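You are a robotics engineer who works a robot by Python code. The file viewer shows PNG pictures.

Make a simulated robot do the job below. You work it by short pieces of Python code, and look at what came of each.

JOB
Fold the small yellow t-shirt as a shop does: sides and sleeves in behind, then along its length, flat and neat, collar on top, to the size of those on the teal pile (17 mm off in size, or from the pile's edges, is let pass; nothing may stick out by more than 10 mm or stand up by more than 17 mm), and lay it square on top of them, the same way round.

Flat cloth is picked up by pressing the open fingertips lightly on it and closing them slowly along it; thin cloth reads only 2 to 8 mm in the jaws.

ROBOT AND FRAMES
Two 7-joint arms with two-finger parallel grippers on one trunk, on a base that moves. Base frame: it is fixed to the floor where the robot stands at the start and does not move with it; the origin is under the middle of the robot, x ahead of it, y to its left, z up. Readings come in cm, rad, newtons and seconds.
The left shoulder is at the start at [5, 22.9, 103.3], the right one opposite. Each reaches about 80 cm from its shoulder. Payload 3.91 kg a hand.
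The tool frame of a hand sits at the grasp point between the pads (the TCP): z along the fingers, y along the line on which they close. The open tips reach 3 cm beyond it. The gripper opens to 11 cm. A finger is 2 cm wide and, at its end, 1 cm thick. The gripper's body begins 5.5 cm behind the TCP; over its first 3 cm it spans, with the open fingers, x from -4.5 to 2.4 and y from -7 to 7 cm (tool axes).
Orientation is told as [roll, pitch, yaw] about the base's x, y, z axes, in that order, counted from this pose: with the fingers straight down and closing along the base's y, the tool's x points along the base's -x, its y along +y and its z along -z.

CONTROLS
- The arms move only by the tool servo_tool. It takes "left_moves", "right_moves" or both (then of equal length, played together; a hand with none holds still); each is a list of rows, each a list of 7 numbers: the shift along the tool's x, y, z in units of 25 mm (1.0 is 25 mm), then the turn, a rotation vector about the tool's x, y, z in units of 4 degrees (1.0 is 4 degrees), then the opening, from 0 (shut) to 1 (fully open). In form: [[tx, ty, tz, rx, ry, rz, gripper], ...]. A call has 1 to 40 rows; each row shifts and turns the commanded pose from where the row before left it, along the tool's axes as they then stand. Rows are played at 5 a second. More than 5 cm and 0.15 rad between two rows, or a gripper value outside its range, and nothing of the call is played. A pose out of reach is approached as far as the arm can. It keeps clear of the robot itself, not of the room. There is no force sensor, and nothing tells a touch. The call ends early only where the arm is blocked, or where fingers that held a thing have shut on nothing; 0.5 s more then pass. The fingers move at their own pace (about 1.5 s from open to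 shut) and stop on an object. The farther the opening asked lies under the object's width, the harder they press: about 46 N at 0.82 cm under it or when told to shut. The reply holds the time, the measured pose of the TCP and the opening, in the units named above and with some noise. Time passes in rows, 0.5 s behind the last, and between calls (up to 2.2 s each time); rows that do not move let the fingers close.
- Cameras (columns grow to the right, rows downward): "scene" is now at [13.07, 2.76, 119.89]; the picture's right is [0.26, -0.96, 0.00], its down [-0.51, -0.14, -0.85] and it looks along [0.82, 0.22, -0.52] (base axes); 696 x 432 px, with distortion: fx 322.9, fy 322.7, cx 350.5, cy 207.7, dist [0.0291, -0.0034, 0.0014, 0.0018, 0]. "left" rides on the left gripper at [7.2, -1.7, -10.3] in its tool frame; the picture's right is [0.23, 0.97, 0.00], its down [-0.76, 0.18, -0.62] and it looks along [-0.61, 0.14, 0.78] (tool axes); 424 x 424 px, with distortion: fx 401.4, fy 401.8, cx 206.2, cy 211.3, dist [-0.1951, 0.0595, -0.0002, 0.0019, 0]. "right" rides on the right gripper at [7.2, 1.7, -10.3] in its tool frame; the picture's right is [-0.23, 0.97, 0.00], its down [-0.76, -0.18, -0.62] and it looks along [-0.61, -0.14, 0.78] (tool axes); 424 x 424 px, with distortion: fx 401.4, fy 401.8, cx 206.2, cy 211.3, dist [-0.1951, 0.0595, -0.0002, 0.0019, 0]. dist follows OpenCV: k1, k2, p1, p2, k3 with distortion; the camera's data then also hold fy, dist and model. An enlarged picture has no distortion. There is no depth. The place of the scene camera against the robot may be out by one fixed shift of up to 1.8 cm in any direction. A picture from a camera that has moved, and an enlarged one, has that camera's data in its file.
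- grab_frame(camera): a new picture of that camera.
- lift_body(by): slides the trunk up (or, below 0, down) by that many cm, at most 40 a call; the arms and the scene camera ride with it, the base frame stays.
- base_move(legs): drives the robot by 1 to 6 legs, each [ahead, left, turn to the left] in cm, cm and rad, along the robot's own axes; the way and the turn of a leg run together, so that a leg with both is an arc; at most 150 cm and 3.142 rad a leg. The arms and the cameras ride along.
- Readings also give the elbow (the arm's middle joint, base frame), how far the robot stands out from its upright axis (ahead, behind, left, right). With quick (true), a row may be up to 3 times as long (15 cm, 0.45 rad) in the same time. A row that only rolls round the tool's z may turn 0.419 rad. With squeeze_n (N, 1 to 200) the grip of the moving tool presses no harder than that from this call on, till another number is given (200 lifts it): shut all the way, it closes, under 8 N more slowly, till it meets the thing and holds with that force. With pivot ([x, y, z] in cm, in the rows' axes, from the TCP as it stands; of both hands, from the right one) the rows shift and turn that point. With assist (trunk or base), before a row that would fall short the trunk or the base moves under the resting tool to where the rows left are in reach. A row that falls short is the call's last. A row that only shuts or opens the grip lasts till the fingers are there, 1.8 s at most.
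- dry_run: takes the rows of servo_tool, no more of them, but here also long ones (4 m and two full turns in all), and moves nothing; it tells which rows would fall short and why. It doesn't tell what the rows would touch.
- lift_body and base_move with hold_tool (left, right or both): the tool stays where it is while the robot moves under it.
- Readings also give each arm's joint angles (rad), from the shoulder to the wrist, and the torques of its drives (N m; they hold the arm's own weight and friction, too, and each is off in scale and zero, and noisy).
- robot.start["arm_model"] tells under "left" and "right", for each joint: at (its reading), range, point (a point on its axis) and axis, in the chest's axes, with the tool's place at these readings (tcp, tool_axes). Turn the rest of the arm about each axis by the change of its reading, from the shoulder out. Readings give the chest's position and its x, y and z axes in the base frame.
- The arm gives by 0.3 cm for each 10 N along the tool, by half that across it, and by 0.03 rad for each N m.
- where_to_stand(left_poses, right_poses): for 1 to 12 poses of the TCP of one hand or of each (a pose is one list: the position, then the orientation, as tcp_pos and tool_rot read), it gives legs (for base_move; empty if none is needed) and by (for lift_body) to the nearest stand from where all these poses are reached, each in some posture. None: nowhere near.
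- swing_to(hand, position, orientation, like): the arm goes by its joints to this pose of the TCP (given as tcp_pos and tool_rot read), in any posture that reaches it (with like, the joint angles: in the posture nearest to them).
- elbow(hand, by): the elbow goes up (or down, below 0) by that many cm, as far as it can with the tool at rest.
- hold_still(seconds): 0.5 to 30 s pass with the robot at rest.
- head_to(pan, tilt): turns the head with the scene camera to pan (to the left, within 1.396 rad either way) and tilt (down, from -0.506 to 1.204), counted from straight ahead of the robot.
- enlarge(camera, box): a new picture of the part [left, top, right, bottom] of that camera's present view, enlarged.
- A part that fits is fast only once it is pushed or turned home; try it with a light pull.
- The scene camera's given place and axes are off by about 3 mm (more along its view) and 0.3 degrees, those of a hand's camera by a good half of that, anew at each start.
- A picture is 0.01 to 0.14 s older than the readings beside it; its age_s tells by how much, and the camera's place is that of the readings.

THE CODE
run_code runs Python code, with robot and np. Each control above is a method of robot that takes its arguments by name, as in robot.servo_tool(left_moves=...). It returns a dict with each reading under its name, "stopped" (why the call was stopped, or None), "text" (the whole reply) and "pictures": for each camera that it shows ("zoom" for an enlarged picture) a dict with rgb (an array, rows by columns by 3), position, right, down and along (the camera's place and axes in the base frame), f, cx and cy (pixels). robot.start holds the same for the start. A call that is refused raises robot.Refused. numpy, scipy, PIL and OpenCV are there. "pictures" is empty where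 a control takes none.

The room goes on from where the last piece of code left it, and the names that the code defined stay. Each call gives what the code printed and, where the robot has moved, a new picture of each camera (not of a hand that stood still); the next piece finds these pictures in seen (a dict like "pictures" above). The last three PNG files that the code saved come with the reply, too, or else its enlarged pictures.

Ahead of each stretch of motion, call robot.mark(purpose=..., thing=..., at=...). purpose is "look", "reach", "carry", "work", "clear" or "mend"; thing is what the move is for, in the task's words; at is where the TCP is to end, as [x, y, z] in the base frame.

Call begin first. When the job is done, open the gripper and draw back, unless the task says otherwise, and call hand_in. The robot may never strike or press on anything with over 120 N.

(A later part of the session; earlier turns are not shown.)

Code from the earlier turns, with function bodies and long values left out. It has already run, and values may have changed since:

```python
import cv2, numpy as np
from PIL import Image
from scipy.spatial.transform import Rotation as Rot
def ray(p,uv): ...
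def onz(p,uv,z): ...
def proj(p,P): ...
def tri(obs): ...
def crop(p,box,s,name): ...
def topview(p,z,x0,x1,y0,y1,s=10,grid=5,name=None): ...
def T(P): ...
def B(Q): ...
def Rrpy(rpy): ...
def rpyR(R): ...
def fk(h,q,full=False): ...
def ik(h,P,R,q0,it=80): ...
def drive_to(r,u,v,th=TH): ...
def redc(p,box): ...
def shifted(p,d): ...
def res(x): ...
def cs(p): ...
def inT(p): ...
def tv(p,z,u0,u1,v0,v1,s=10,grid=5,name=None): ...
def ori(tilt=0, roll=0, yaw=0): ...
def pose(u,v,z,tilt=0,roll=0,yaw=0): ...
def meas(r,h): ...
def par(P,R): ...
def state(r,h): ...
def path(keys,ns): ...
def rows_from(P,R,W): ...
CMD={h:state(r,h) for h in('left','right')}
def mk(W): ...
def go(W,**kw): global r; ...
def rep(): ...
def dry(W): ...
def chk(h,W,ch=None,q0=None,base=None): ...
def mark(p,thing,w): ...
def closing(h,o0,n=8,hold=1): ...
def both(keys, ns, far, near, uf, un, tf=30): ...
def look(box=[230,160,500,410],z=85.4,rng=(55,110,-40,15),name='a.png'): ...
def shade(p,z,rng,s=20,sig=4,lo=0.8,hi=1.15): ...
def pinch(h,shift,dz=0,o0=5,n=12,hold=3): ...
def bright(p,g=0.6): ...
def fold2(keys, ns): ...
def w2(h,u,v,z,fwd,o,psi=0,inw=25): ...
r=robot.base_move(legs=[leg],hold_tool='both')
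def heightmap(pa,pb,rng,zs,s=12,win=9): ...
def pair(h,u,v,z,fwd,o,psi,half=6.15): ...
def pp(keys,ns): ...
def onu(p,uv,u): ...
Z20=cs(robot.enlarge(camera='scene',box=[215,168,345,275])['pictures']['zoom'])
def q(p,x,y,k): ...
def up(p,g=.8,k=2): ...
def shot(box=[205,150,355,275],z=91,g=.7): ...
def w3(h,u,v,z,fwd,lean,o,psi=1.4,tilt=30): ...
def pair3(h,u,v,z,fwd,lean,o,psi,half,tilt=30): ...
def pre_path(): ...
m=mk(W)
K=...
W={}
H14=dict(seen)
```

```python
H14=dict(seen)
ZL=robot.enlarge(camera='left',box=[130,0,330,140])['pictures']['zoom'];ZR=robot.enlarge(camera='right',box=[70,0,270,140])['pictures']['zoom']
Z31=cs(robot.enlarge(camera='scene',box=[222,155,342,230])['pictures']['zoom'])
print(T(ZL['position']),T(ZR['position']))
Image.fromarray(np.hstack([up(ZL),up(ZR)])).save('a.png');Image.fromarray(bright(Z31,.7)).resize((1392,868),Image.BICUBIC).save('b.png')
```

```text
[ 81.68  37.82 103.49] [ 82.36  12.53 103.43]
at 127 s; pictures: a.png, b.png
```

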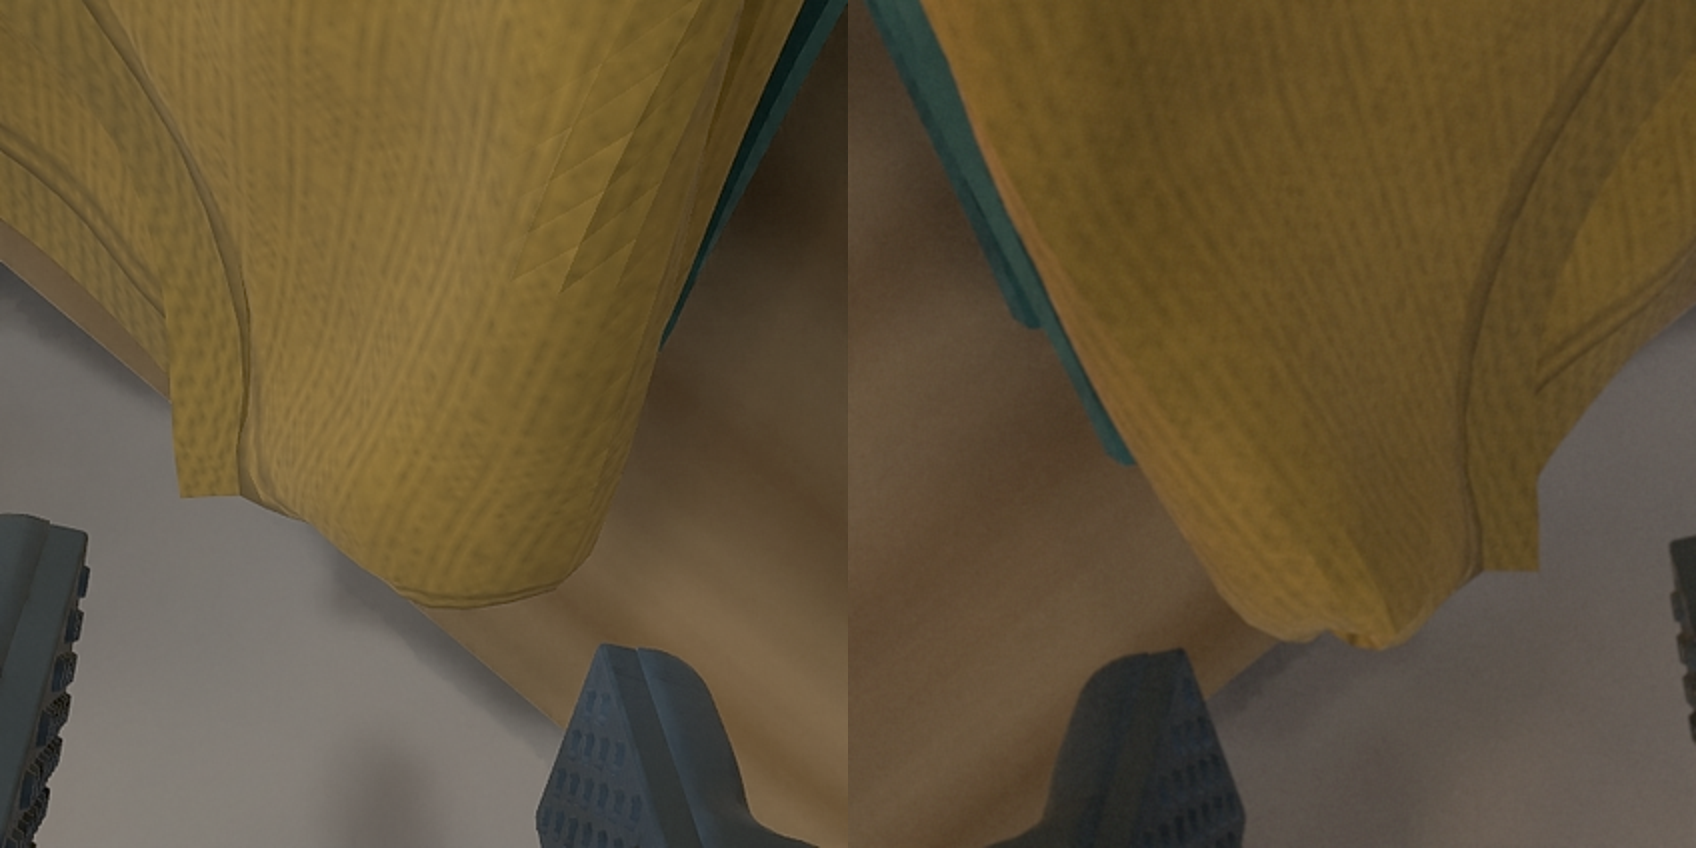

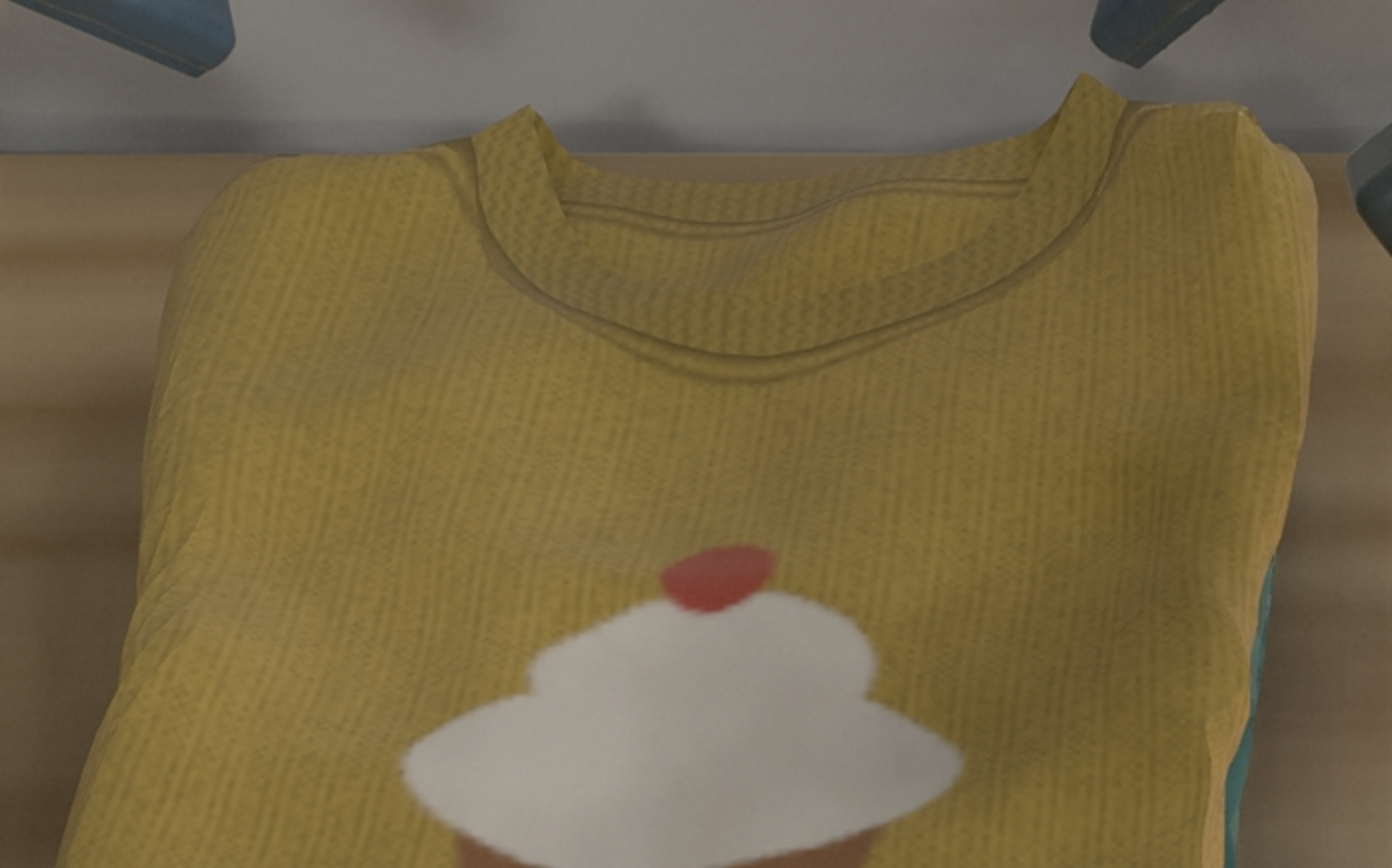

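```python
for n,o in {'tipL':[q(Z31,529,105,2),q(ZL,181,497,2)],'neckL':[q(Z31,472,136,2),q(ZL,239,495,2)],'crossL':[q(Z31,566,218,2),q(ZL,163,310,2)],'tipR':[q(Z31,1086,73,2),q(ZR,1539-848,570,2)],'neckR':[q(Z31,1128,100,2),q(ZR,1484-848,571,2)],'crossR':[q(Z31,1018,195,2),q(ZR,1537-848,388,2)],'kinkR':[q(Z31,1241,110,2),q(ZR,1392-848,628,2)]}.items():
    X,e=tri(o);print(n,T(X),np.round(e,1))
def curve_tri(pa,ca,pb,cb):
    # match each point of curve a with the curve b by the epipolar line
    cb=np.array(cb,float);tt=np.linspace(0,len(cb)-1,120);cc=np.stack([np.interp(tt,np.arange(len(cb)),cb[:,i]) for i in(0,1)],1)
    for a in ca:
        best=min((tri([q(pa,*a,2),q(pb,*b,2)]) for b in cc),key=lambda x:sum(x[1]));print(a,T(best[0]),np.round(best[1],1))
curve_tri(ZL,[(305,520),(398,590),(450,607),(550,592),(592,552)],Z31,[(472,136),(420,149),(340,154),(270,157),(240,174),(205,212),(175,262),(160,320)])
curve_tri(ZR,[(1440-848,608),(1385-848,648),(1300-848,641),(1250-848,626),(1222-848,596)],Z31,[(1128,100),(1180,102),(1240,104),(1270,140),(1296,152),(1316,185),(1319,240)])
```

```text
tipL [101.52  30.32  90.97] [4.  4.9]
neckL [100.59  31.2   90.92] [4.2 5.3]
crossL [98.76 29.21 90.56] [0.9 1.1]
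tipR [101.96  20.    91.54] [1.5 1.9]
neckR [101.28  19.18  91.4 ] [1.8 2.3]
crossR [99.72 21.13 90.51] [1.3 1.8]
kinkR [98.72 16.92 92.9 ] [3.4 4.9]
(305, 520) [95.52 33.62 93.85] [0.4 0.2]
(398, 590) [97.42 34.44 92.42] [0.2 0.1]
(450, 607) [97.95 34.94 91.75] [0.1 0.1]
(550, 592) [97.64 35.74 90.82] [0.3 0.1]
(592, 552) [96.85 35.88 90.58] [0.7 0.3]
(592, 608) [103.62  19.07  89.84] [0.  0.1]
(537, 648) [104.25  18.13  89.37] [0.  0.1]
(452, 641) [97.99 15.86 92.56] [0.1 0.1]
(402, 626) [98.12 15.58 91.85] [0.3 0.3]
(374, 596) [97.92 15.56 91.4 ] [0.3 0.2]
at 127 s; pictures: none, as the robot has not moved
```

```python
def section(p,pts,k,u0):
    prev=None;s=0
    for a in pts:
        uv=((a[0]+.5)/k-.5,(a[1]+.5)/k-.5);ds=0
        for _ in range(20):
            X=onu(p,uv,u0-0.40*(s+ds))[0]
            if prev is not None: ds=0.5*ds+0.5*np.linalg.norm((X-prev)[1:])
        s+=ds;prev=X;print('  s %.1f'%s,X)
print('L hand');section(ZL,[(239,495),(305,520),(398,590),(450,607),(550,592),(592,552),(615,490)],2,100.7)
print('L scene');section(Z31,[(472,136),(420,149),(340,154),(270,157),(240,174),(205,212),(175,262)],2,100.7)
print('R hand');section(ZR,[(1484-848,571),(1440-848,608),(1385-848,648),(1325-848,630),(1300-848,641),(1250-848,626),(1222-848,596)],2,101.2)
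print('R scene');section(Z31,[(1128,100),(1180,102),(1240,104),(1270,140),(1296,152),(1316,185),(1319,240)],2,101.2)
```

```text
L hand
  s 0.0 [100.7   31.13  90.66]
  s 1.1 [100.28  32.18  90.54]
  s 2.9 [99.54 33.99 90.94]
  s 3.6 [99.24 34.71 90.82]
  s 4.9 [98.75 35.6  89.95]
  s 5.6 [98.46 35.67 89.24]
  s 6.4 [98.13 35.35 88.48]
L scene
  s 0.0 [100.7   31.22  91.02]
  s 0.9 [100.34  32.11  90.98]
  s 2.2 [99.82 33.4  91.24]
  s 3.3 [99.36 34.51 91.49]
  s 3.9 [99.13 35.04 91.28]
  s 4.8 [98.78 35.71 90.69]
  s 5.8 [98.36 36.34 89.87]
R hand
  s 0.0 [101.2   19.17  91.38]
  s 1.0 [100.8   18.21  91.65]
  s 2.1 [100.36  17.13  91.87]
  s 2.9 [100.05  16.65  91.24]
  s 3.3 [99.89 16.27 91.24]
  s 3.9 [99.64 15.88 90.73]
  s 4.4 [99.43 15.85 90.22]
R scene
  s 0.0 [101.2   19.15  91.53]
  s 1.0 [100.79  18.16  91.77]
  s 2.2 [100.32  17.03  92.06]
  s 3.0 [100.01  16.49  91.49]
  s 3.5 [99.81 16.01 91.36]
  s 4.1 [99.55 15.66 90.82]
  s 5.1 [99.17 15.61 89.86]
at 127 s; pictures: none, as the robot has not moved
```

```python
G={'left':(97.6,31.4,4.8),'right':(98.1,19.1,4.2)}
def astride(h,o,lean,dz=0,du=0,dv=0):
    sg=1 if h=='left' else -1;u,vi,_=G[h];a=np.radians(lean);oo=max(o,0.5)
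    return w3(h,u+du,vi+sg*(oo/2*np.cos(a)+dv),90.75+dz-oo/2*np.sin(a),0,lean,o)
W={h:path([CMD[h],astride(h,G[h][2],15,2.6,-0.3,0.2),astride(h,G[h][2],13)],[5,5]) for h in G}
Wc={h:np.array([astride(h,o,l_) for o,l_ in list(zip(np.linspace(G[h][2],0,12)[1:],np.linspace(13,25,12)[1:]))+[(0,25)]*3]) for h in G}
t=robot.dry_run(**mk({h:np.vstack([W[h],Wc[h]]) for h in G}))['text'];print(t)
if 'every row' in t:
    go(W);Z32=shot()
```

```text
every row is in reach
t 129.7 stopped None
left [ 97.6   33.71  90.13  30.39 -12.46   1.51   4.83] dev [ 0.   -0.03 -0.08  0.09 -0.25 -0.07] tq [14.94  0.15  5.57  0.01 -0.09 -0.44  0.01]
right [98.03 17.09 90.25 29.85 13.81  1.41  4.39] dev [-0.07  0.03 -0.02  0.17  0.03 -0.16] tq [17.01 -0.99  4.48  0.   -0.32 -0.47  0.06]
at 130 s; pictures: scene, right, left, b.png, a.png
```

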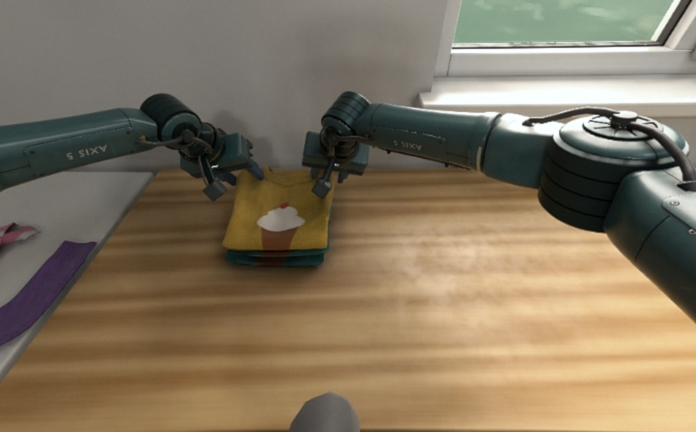

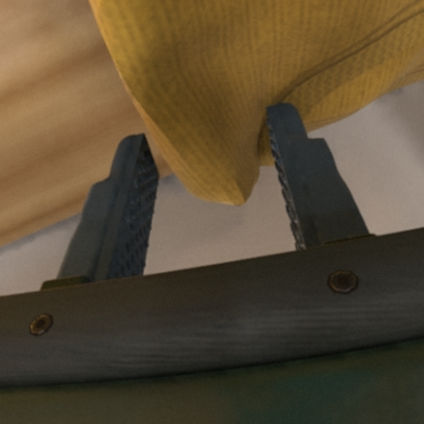

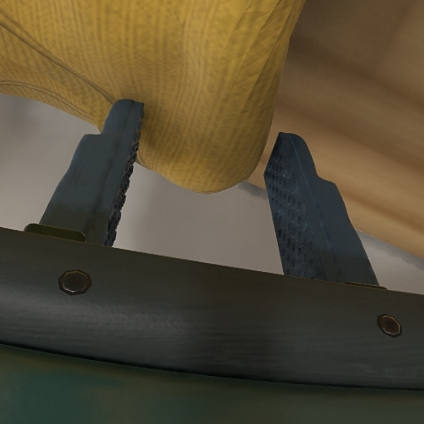

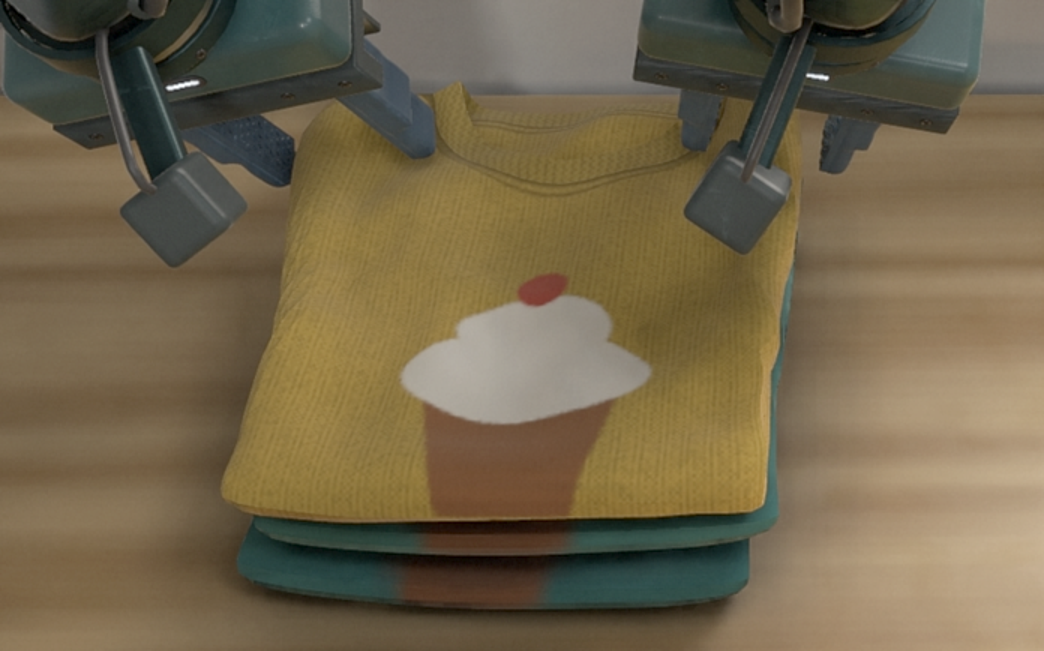

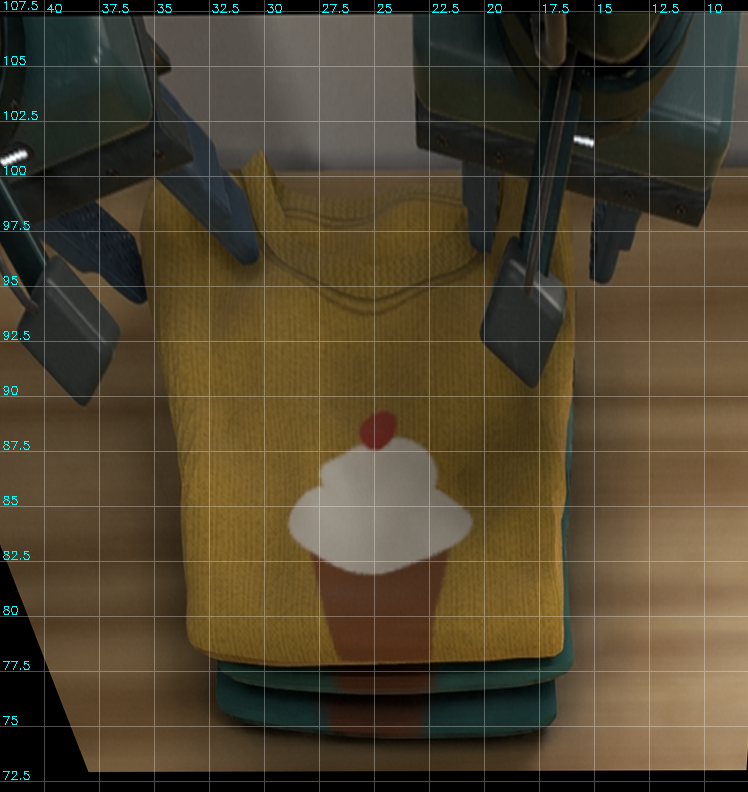

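```python
fr=np.linspace(0,1,13)[1:]
Wc={h:np.array([astride(h,G[h][2]*(1-f),np.interp(f,[0,.2,.4,.6,1],[13,13,12,15,22]),np.interp(f,[0,.2,.4,.6,1],[0,.03,.27,.35,.35])) for f in list(fr)+[1,1,1]]) for h in G}
t=robot.dry_run(**mk(Wc))['text'];print(t)
if 'every row' in t:
    go(Wc);Z33=shot()
```

```text
every row is in reach
t 134.7 stopped None
left [ 97.55  31.66  90.93  30.5  -21.15   1.53   0.37] dev [-0.05  0.03 -0.08 -0.01  0.09  0.03] tq [15.45  0.53  5.31  0.7   0.03 -0.43  0.07]
right [98.06 18.86 91.   29.42 22.69  1.42  0.48] dev [-0.04 -0.01 -0.01 -0.04 -0.05 -0.07] tq [17.76 -1.71  4.78  0.74 -0.11 -0.52  0.04]
at 135 s; pictures: scene, right, left, b.png, a.png
```

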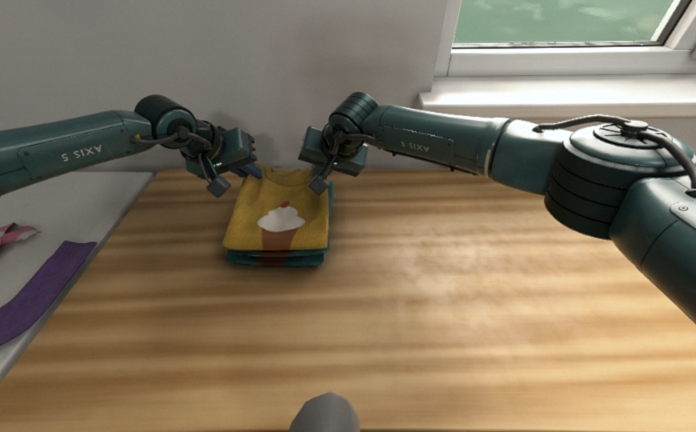

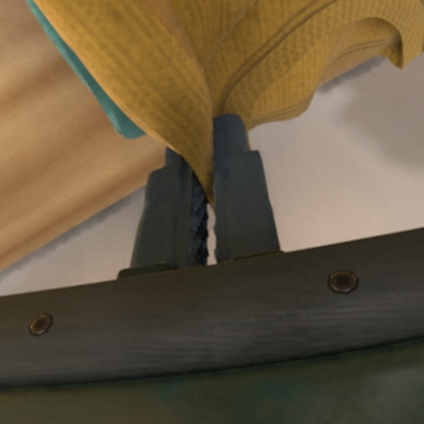

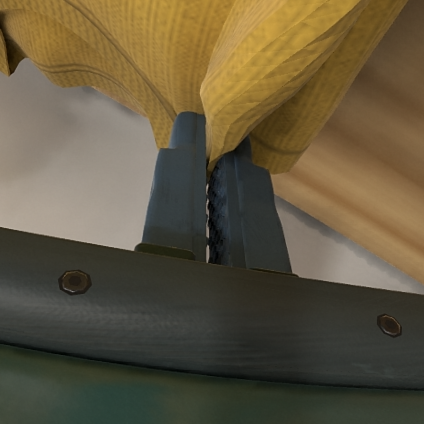

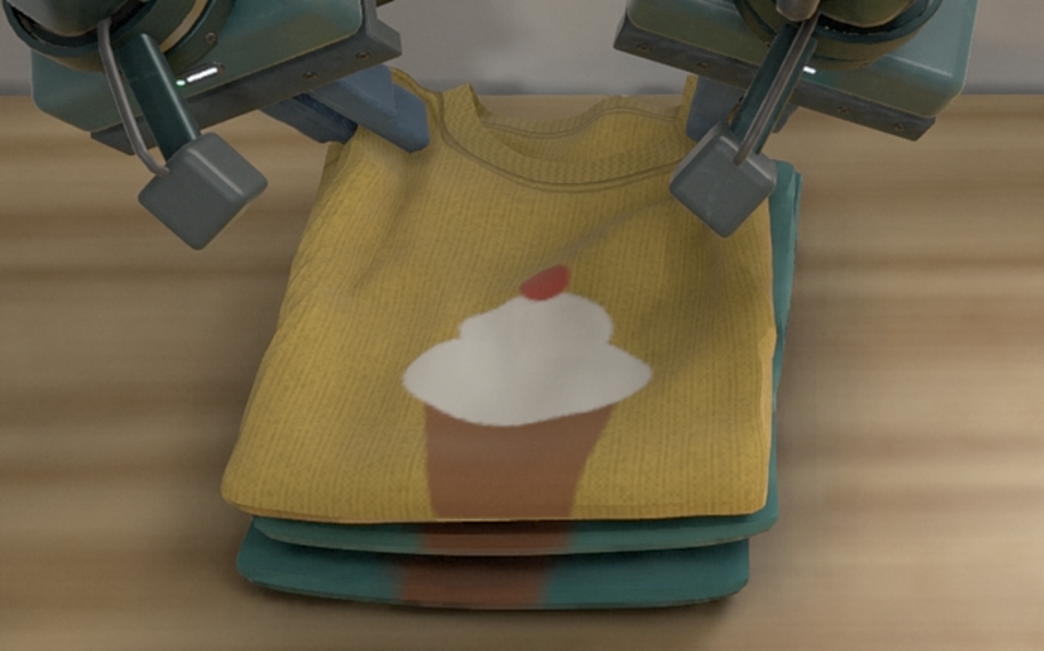

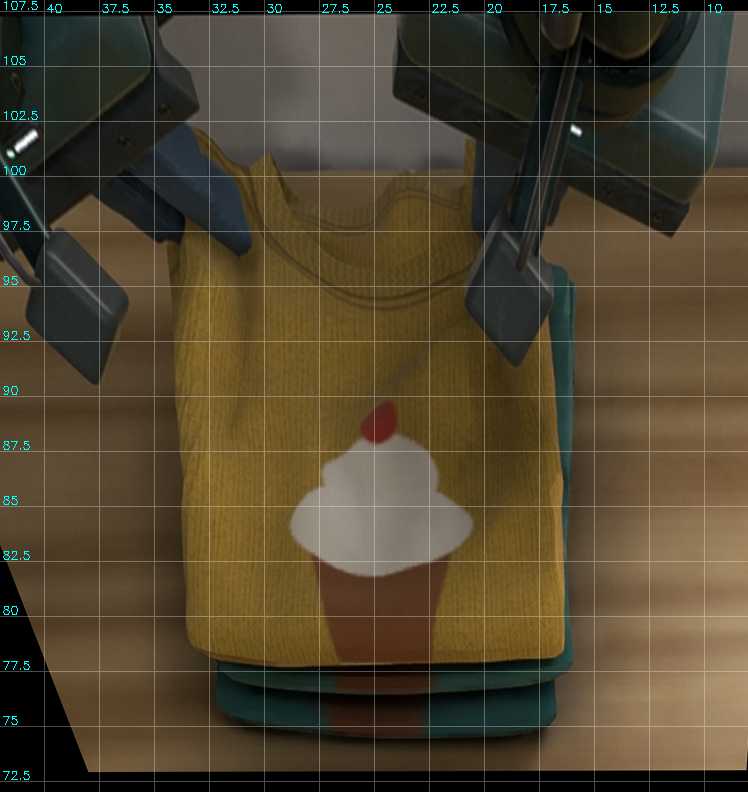

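```python
H15=dict(seen);print('hem corner',T(onz(H15['left'],(287,171),89.5)))
PD=np.array([97.85,25.25,91.0,0,22,0,2.2,6.38])
def pp3(keys,ns):
    A=path([PD]+keys,ns)
    return A,{h:np.array([pair3(h,*a) for a in A]) for h in('left','right')}
A,W=pp3([[96,25.25,94.5,6,34,0,2.0,6.6],[89.5,25.2,101.5,22,46,0,1.7,6.7],[84,25.1,108.5,35,50,0,1.4,6.7],[86.5,25.15,114.5,35,50,0,1.4,6.7],[93,25.3,122,35,50,0,1.4,6.7],[99.5,25.45,129,35,50,0,1.4,6.7],[101,25.5,131,35,50,0,1.4,6.7]],[5,6,6,5,6,6,4])
t=robot.dry_run(**mk(W))['text'];print(t)
if 'every row' in t:
    mark('mend','yellow t-shirt, lifted by the shoulders to lay it again',W['left'][-1])
    go(W);PD=A[-1]
    c=robot.enlarge(camera='scene',box=[160,0,400,270])['pictures']['zoom'];Z34=cs(c)
    Image.fromarray(bright(c,.7)).resize((1392,868),Image.BICUBIC).save('b.png')
```

```text
hem corner [[98.26 34.94 89.5 ]]
every row is in reach
t 143.4 stopped None
left [100.87  32.26 130.92  48.27 -75.27 -39.04   0.37] dev [ 0.03  0.06 -0.08  0.12  0.04  0.37] tq [15.18 -0.8   5.1   0.85  0.2  -0.85  0.09]
right [101.19  18.83 130.99  45.59  76.07  40.32   0.48] dev [ 0.03  0.03 -0.01  0.16  0.02 -0.1 ] tq [17.9  -0.72  5.23  1.86 -0.11 -0.94  0.05]
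at 144 s; pictures: scene, right, left, b.png
```

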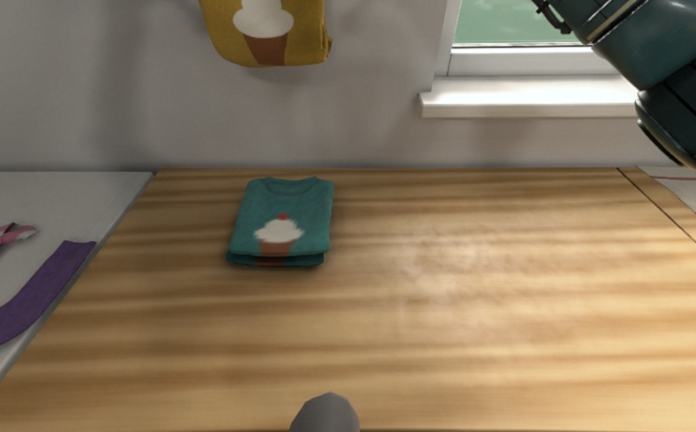

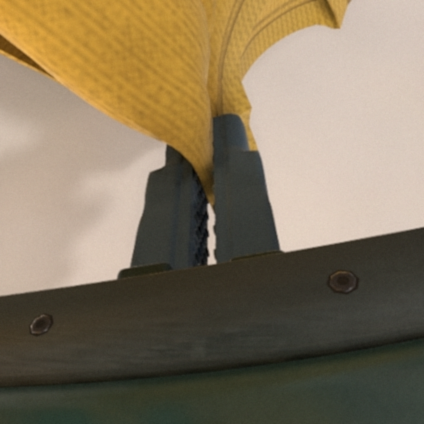

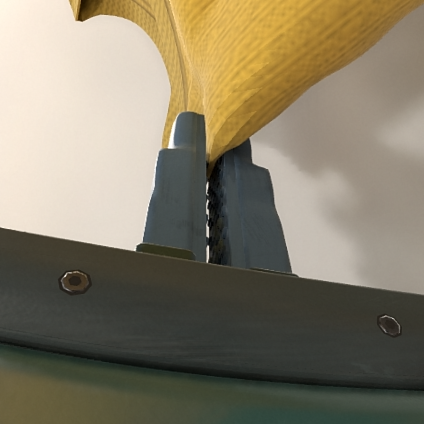

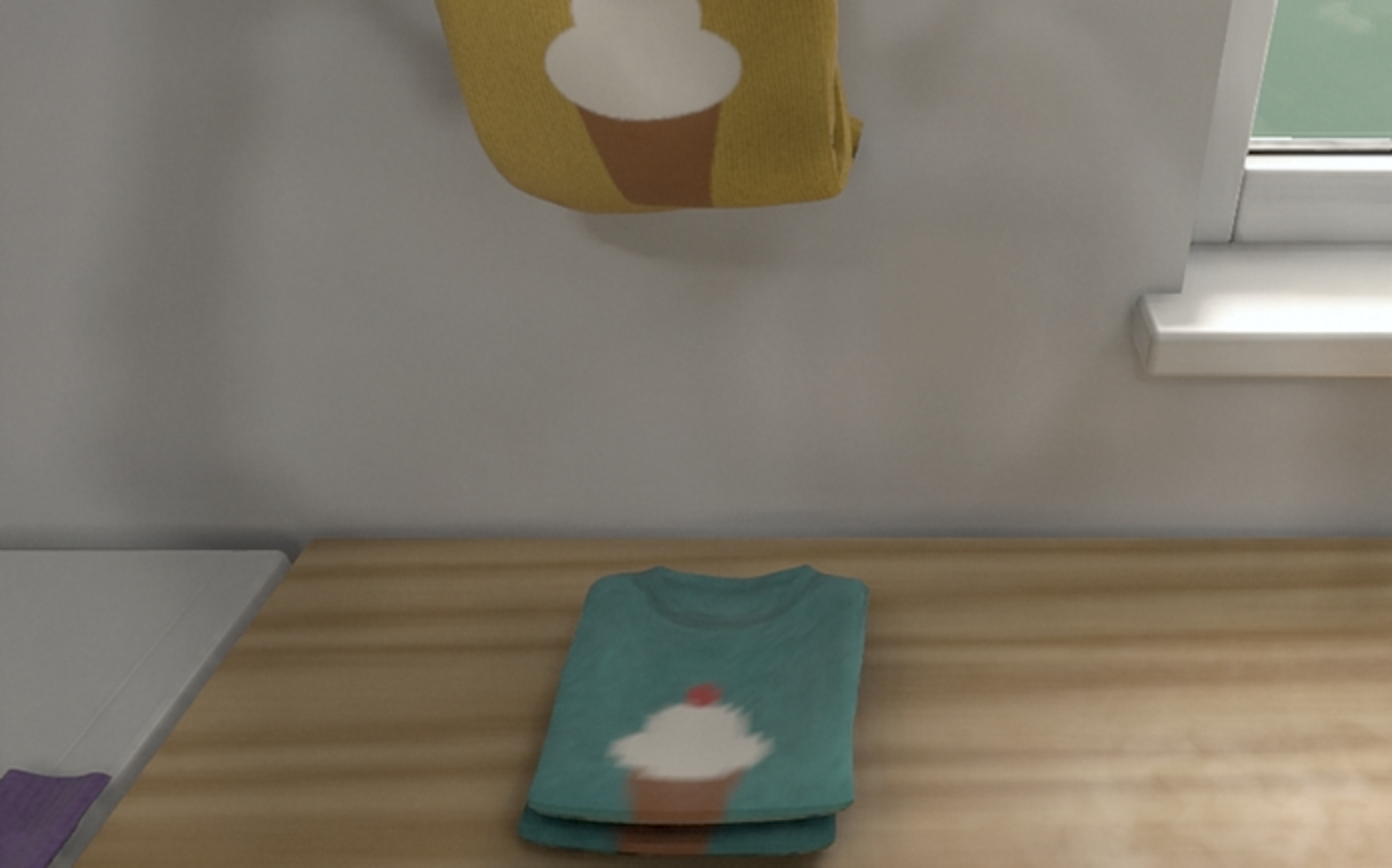

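```python
Z35=cs(robot.enlarge(camera='scene',box=[215,168,345,275])['pictures']['zoom'])
a=tv(Z20,88.4,75,105,10,40,22,2.5);b=tv(Z35,88.4,75,105,10,40,22,2.5);Image.fromarray(np.hstack([a,b])).save('a.png')
robot.mark(purpose='look',thing='hanging yellow t-shirt',at=r['left_tcp_pos'])
r=robot.head_to(pan=0.15,tilt=0.4)
g=robot.grab_frame(camera='scene')['pictures']['scene']
uv=proj(cs(g),B([101,25.5,120]))[0];print(uv)
c=robot.enlarge(camera='scene',box=[int(uv[0]-100),max(0,int(uv[1]-90)),int(uv[0]+100),int(uv[1]+80)])['pictures']['zoom'];Z36=cs(c)
Image.fromarray(bright(c,.7)).resize((1392,868),Image.BICUBIC).save('b.png')
```

```text
[335.05 157.76]
at 146 s; pictures: scene, a.png, b.png
```

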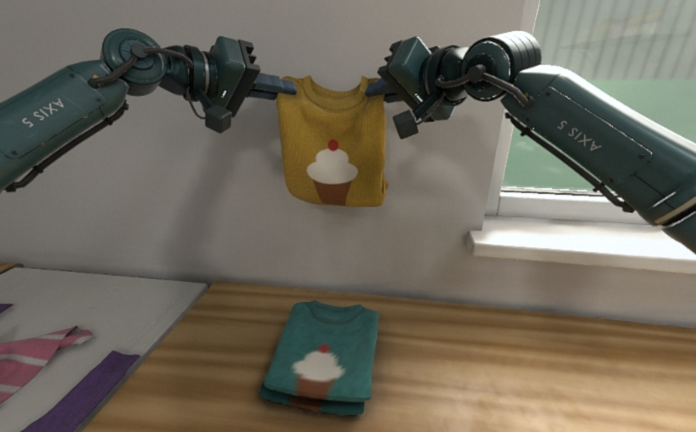

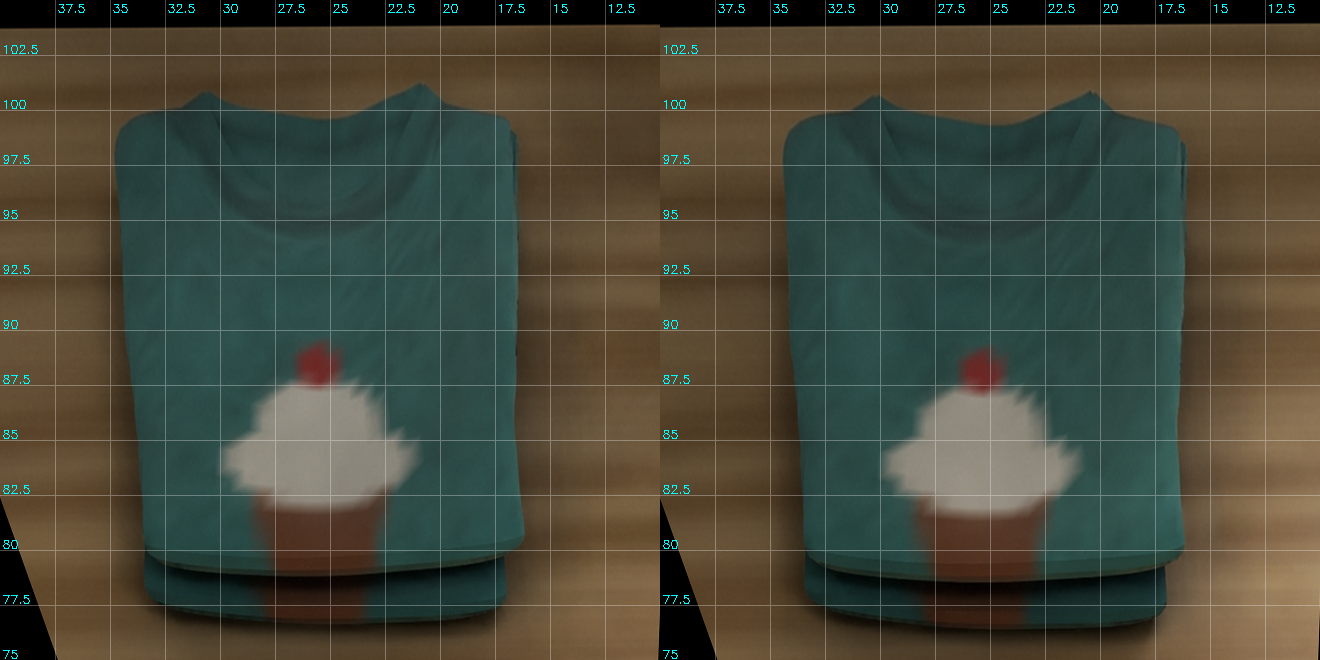

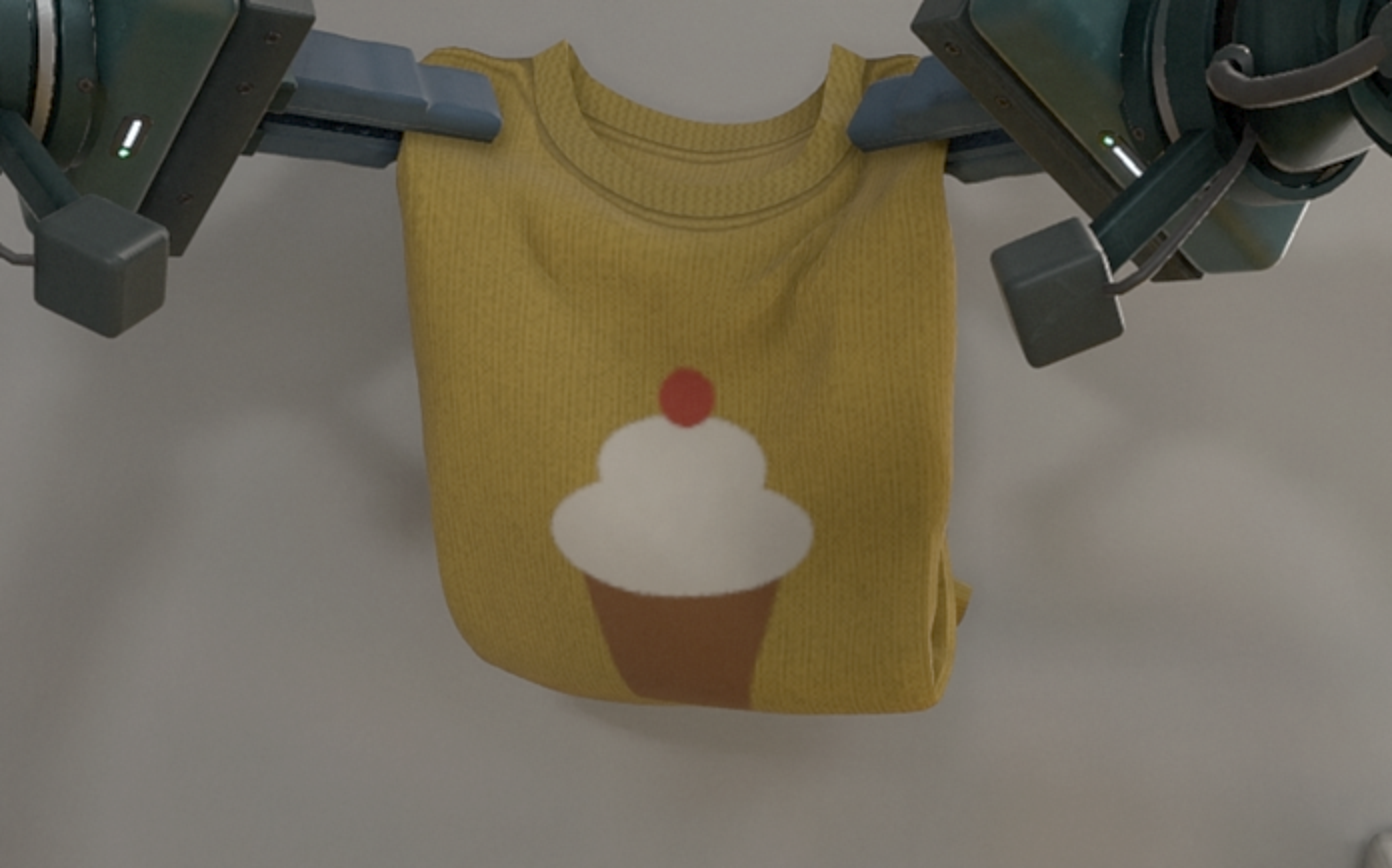

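```python
a=robot.enlarge(camera='right',box=[0,0,260,260])['pictures']['zoom'];b=robot.enlarge(camera='right',box=[140,100,260,220])['pictures']['zoom']
Image.fromarray(np.hstack([up(a),up(b)])).save('a.png')
c=robot.enlarge(camera='scene',box=[350,65,420,215])['pictures']['zoom']
Image.fromarray(bright(c,.6)).resize((1392,868),Image.BICUBIC).save('b.png')
for u in (101,104,107): print(onu(Z36,np.array([(969,595),(935,708),(485,655)])/2,u))
```

```text
[[101.    15.78 115.65]
 [101.    16.79 111.26]
 [101.    33.69 112.29]]
[[104.    15.85 114.63]
 [104.    16.92 110.01]
 [104.    34.73 111.1 ]]
[[107.    15.93 113.62]
 [107.    17.05 108.76]
 [107.    35.77 109.91]]
at 146 s; pictures: a.png, b.png
```

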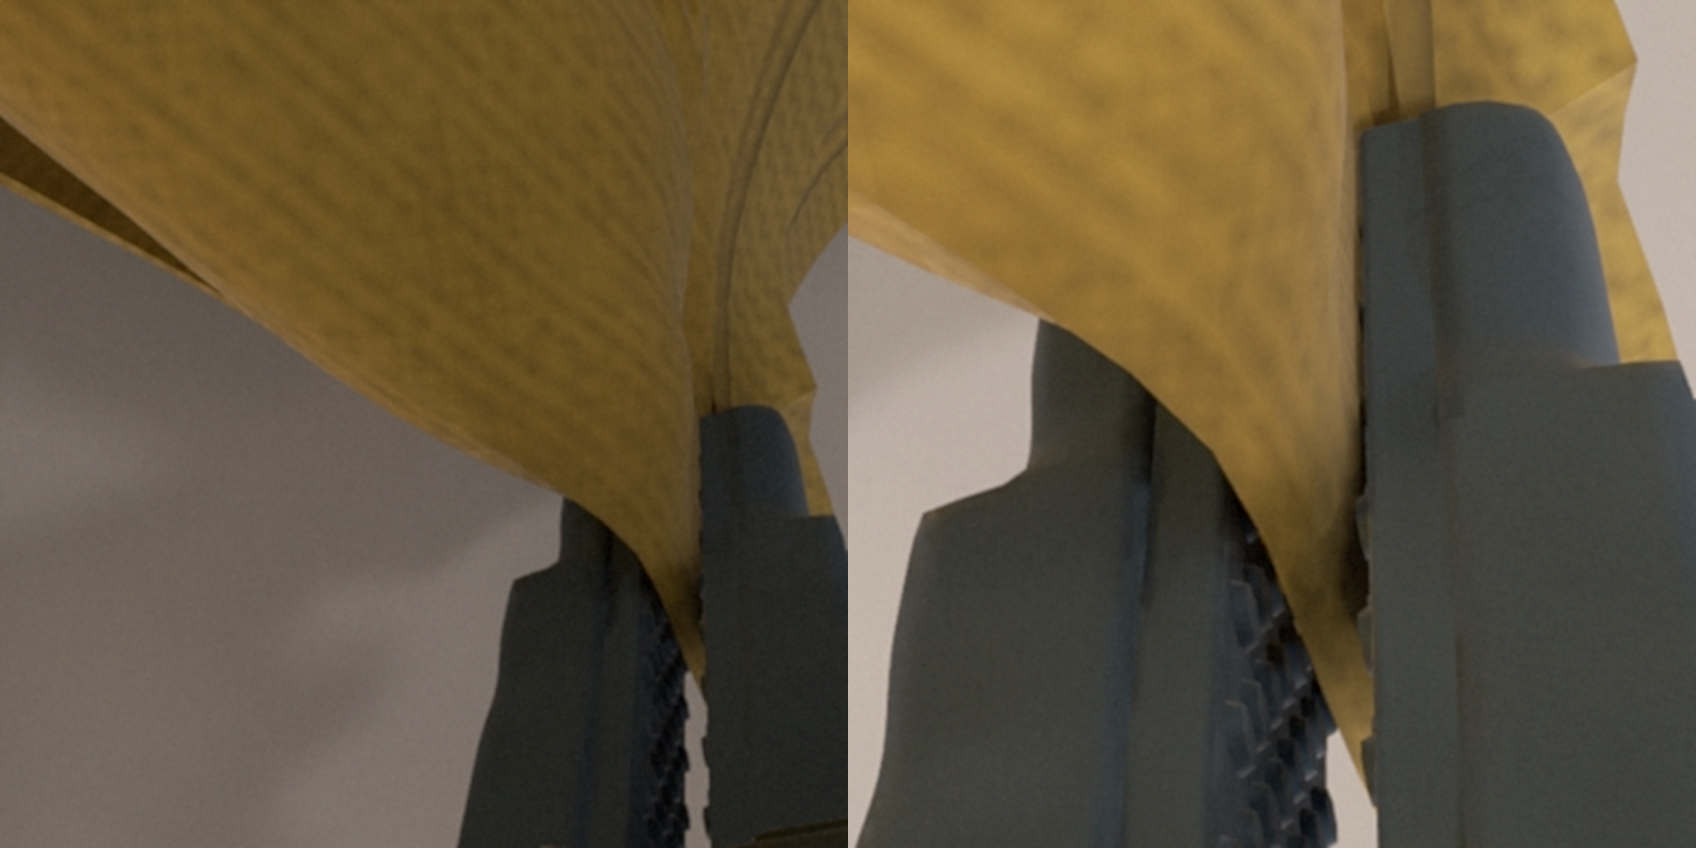

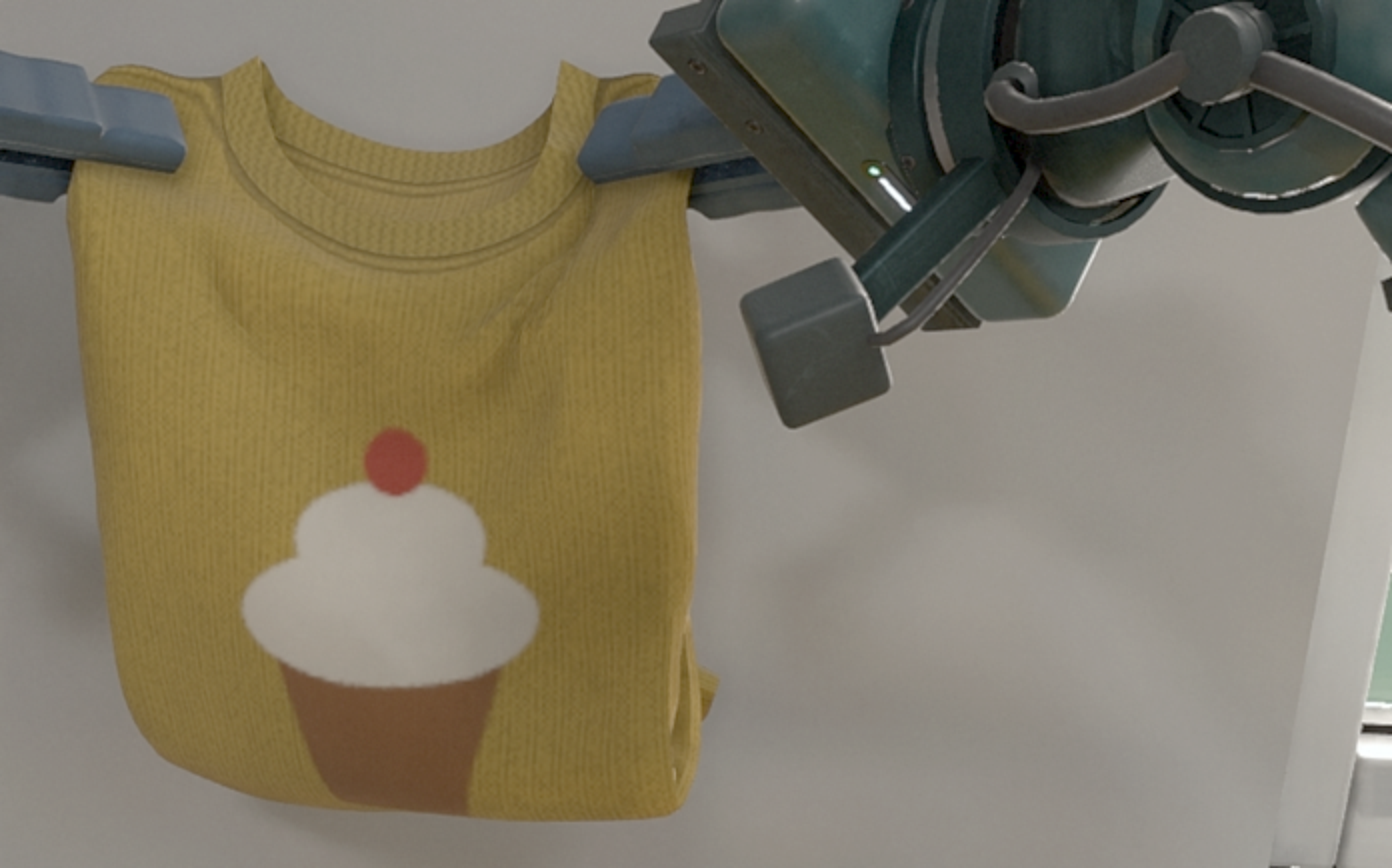

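```python
A,W=pp3([[92,25.3,123,35,50,0,1.2,6.7],[81.5,25.0,112,35,50,0,1.0,6.7],[80.5,25.0,108.3,33,48,0,1.0,6.7],[88.5,25.1,99.7,18,38,0,1.0,6.7],[95,25.2,93.8,4,26,0,1.0,6.65],[97,25.2,91.9,0,22,0,1.0,6.6]],[6,6,4,7,6,4])
t=robot.dry_run(**mk(W))['text'];print(t)
if 'every row' in t:
    mark('mend','yellow t-shirt, to free its hem corner',W['right'][-1])
    r=robot.head_to(pan=0.15,tilt=0.62)
    go(W);PD=A[-1]
    g=robot.grab_frame(camera='scene')['pictures']['scene'];uv=proj(cs(g),B([90,25.3,91]))[0];print(uv)
    BOX=[int(uv[0]-85),int(uv[1]-60),int(uv[0]+85),int(uv[1]+65)]
    Z37=shot(BOX)
```

```text
every row is in reach
t 153.8 stopped None
left [ 96.78  31.81  91.76  30.4  -21.51   1.12   0.37] dev [-0.1   0.01 -0.14  0.03 -0.05  0.05] tq [15.58  1.23  5.56  0.68 -0.12 -0.4   0.11]
right [97.1  18.71 91.88 29.48 22.67  1.16  0.48] dev [-0.02  0.11 -0.02 -0.14  0.14  0.09] tq [17.13 -2.43  4.15  4.1  -0.27 -0.46  0.1 ]
[327.93 240.81]
at 154 s; pictures: scene, right, left, b.png, a.png
```

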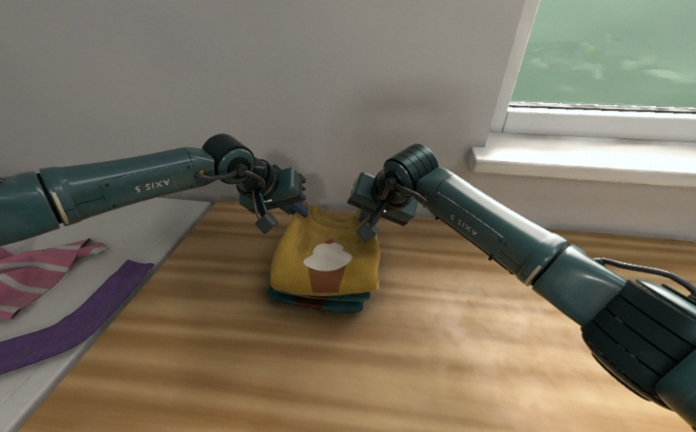

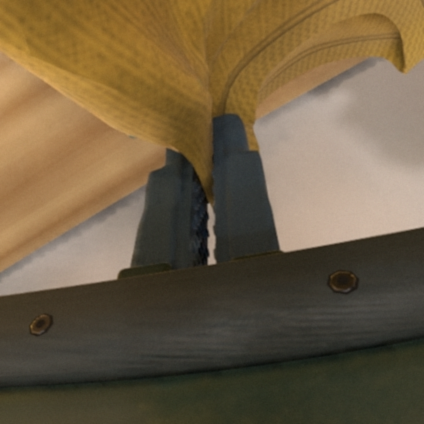

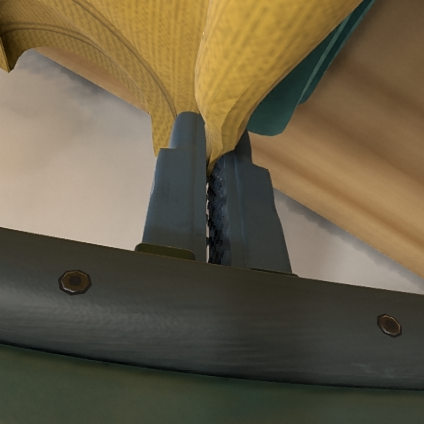

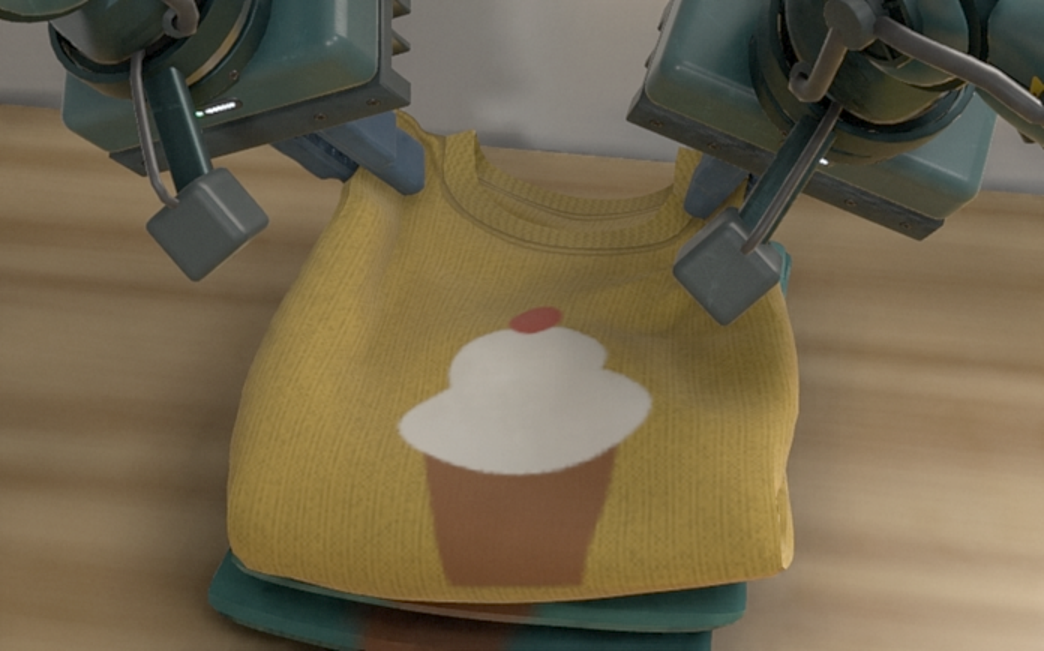

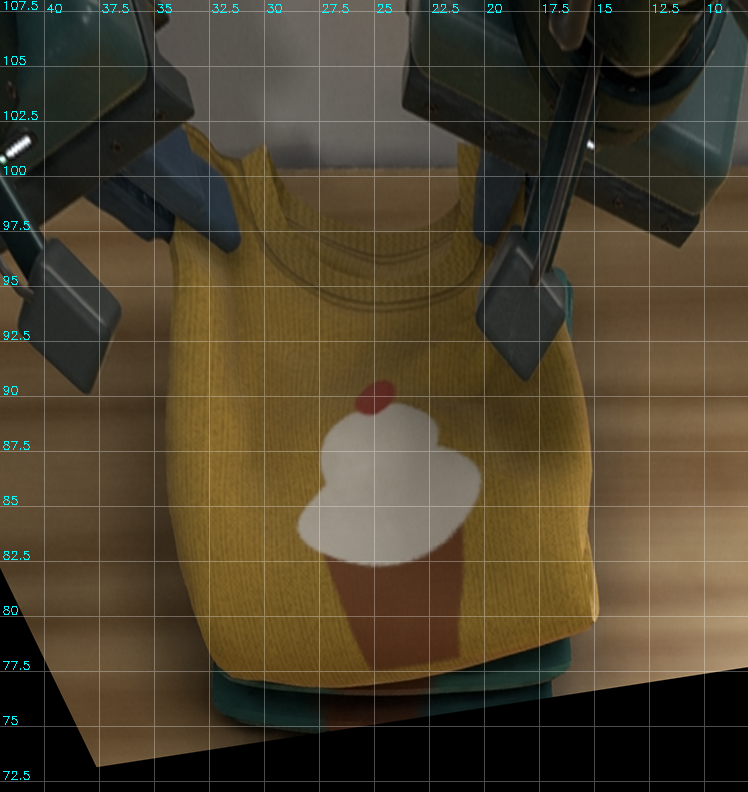

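```python
a0=np.radians(22)
base_r=CMD['right'].copy()
def ropen(o,dz=0,du=0):
    w=base_r.copy();oo=max(o,0.5)-0.5;w[1]-=oo/2*np.cos(a0);w[2]+=dz-oo/2*np.sin(a0);w[0]+=du;w[6]=o;return w
go({'right':np.array([ropen(o) for o in(1.4,2.0,2.6,3.2,3.2,3.2)])})
a=robot.enlarge(camera='right',box=[40,40,300,260])['pictures']['zoom'];Image.fromarray(up(a)).save('a.png')
```

```text
t 155.2 stopped None
left [ 96.81  31.78  91.81  30.45 -21.38   1.17   0.37] dev [-0.07 -0.02 -0.09  0.08  0.08  0.09] tq [14.75  0.66  5.54  0.5  -0.03 -0.43  0.08]
right [97.14 17.4  91.28 29.48 22.8   1.22  3.16] dev [ 0.03  0.05 -0.11 -0.14  0.27  0.16] tq [16.93 -2.32  4.41  3.97 -0.21 -0.54  0.08]
at 155 s; pictures: scene, right, a.png
```

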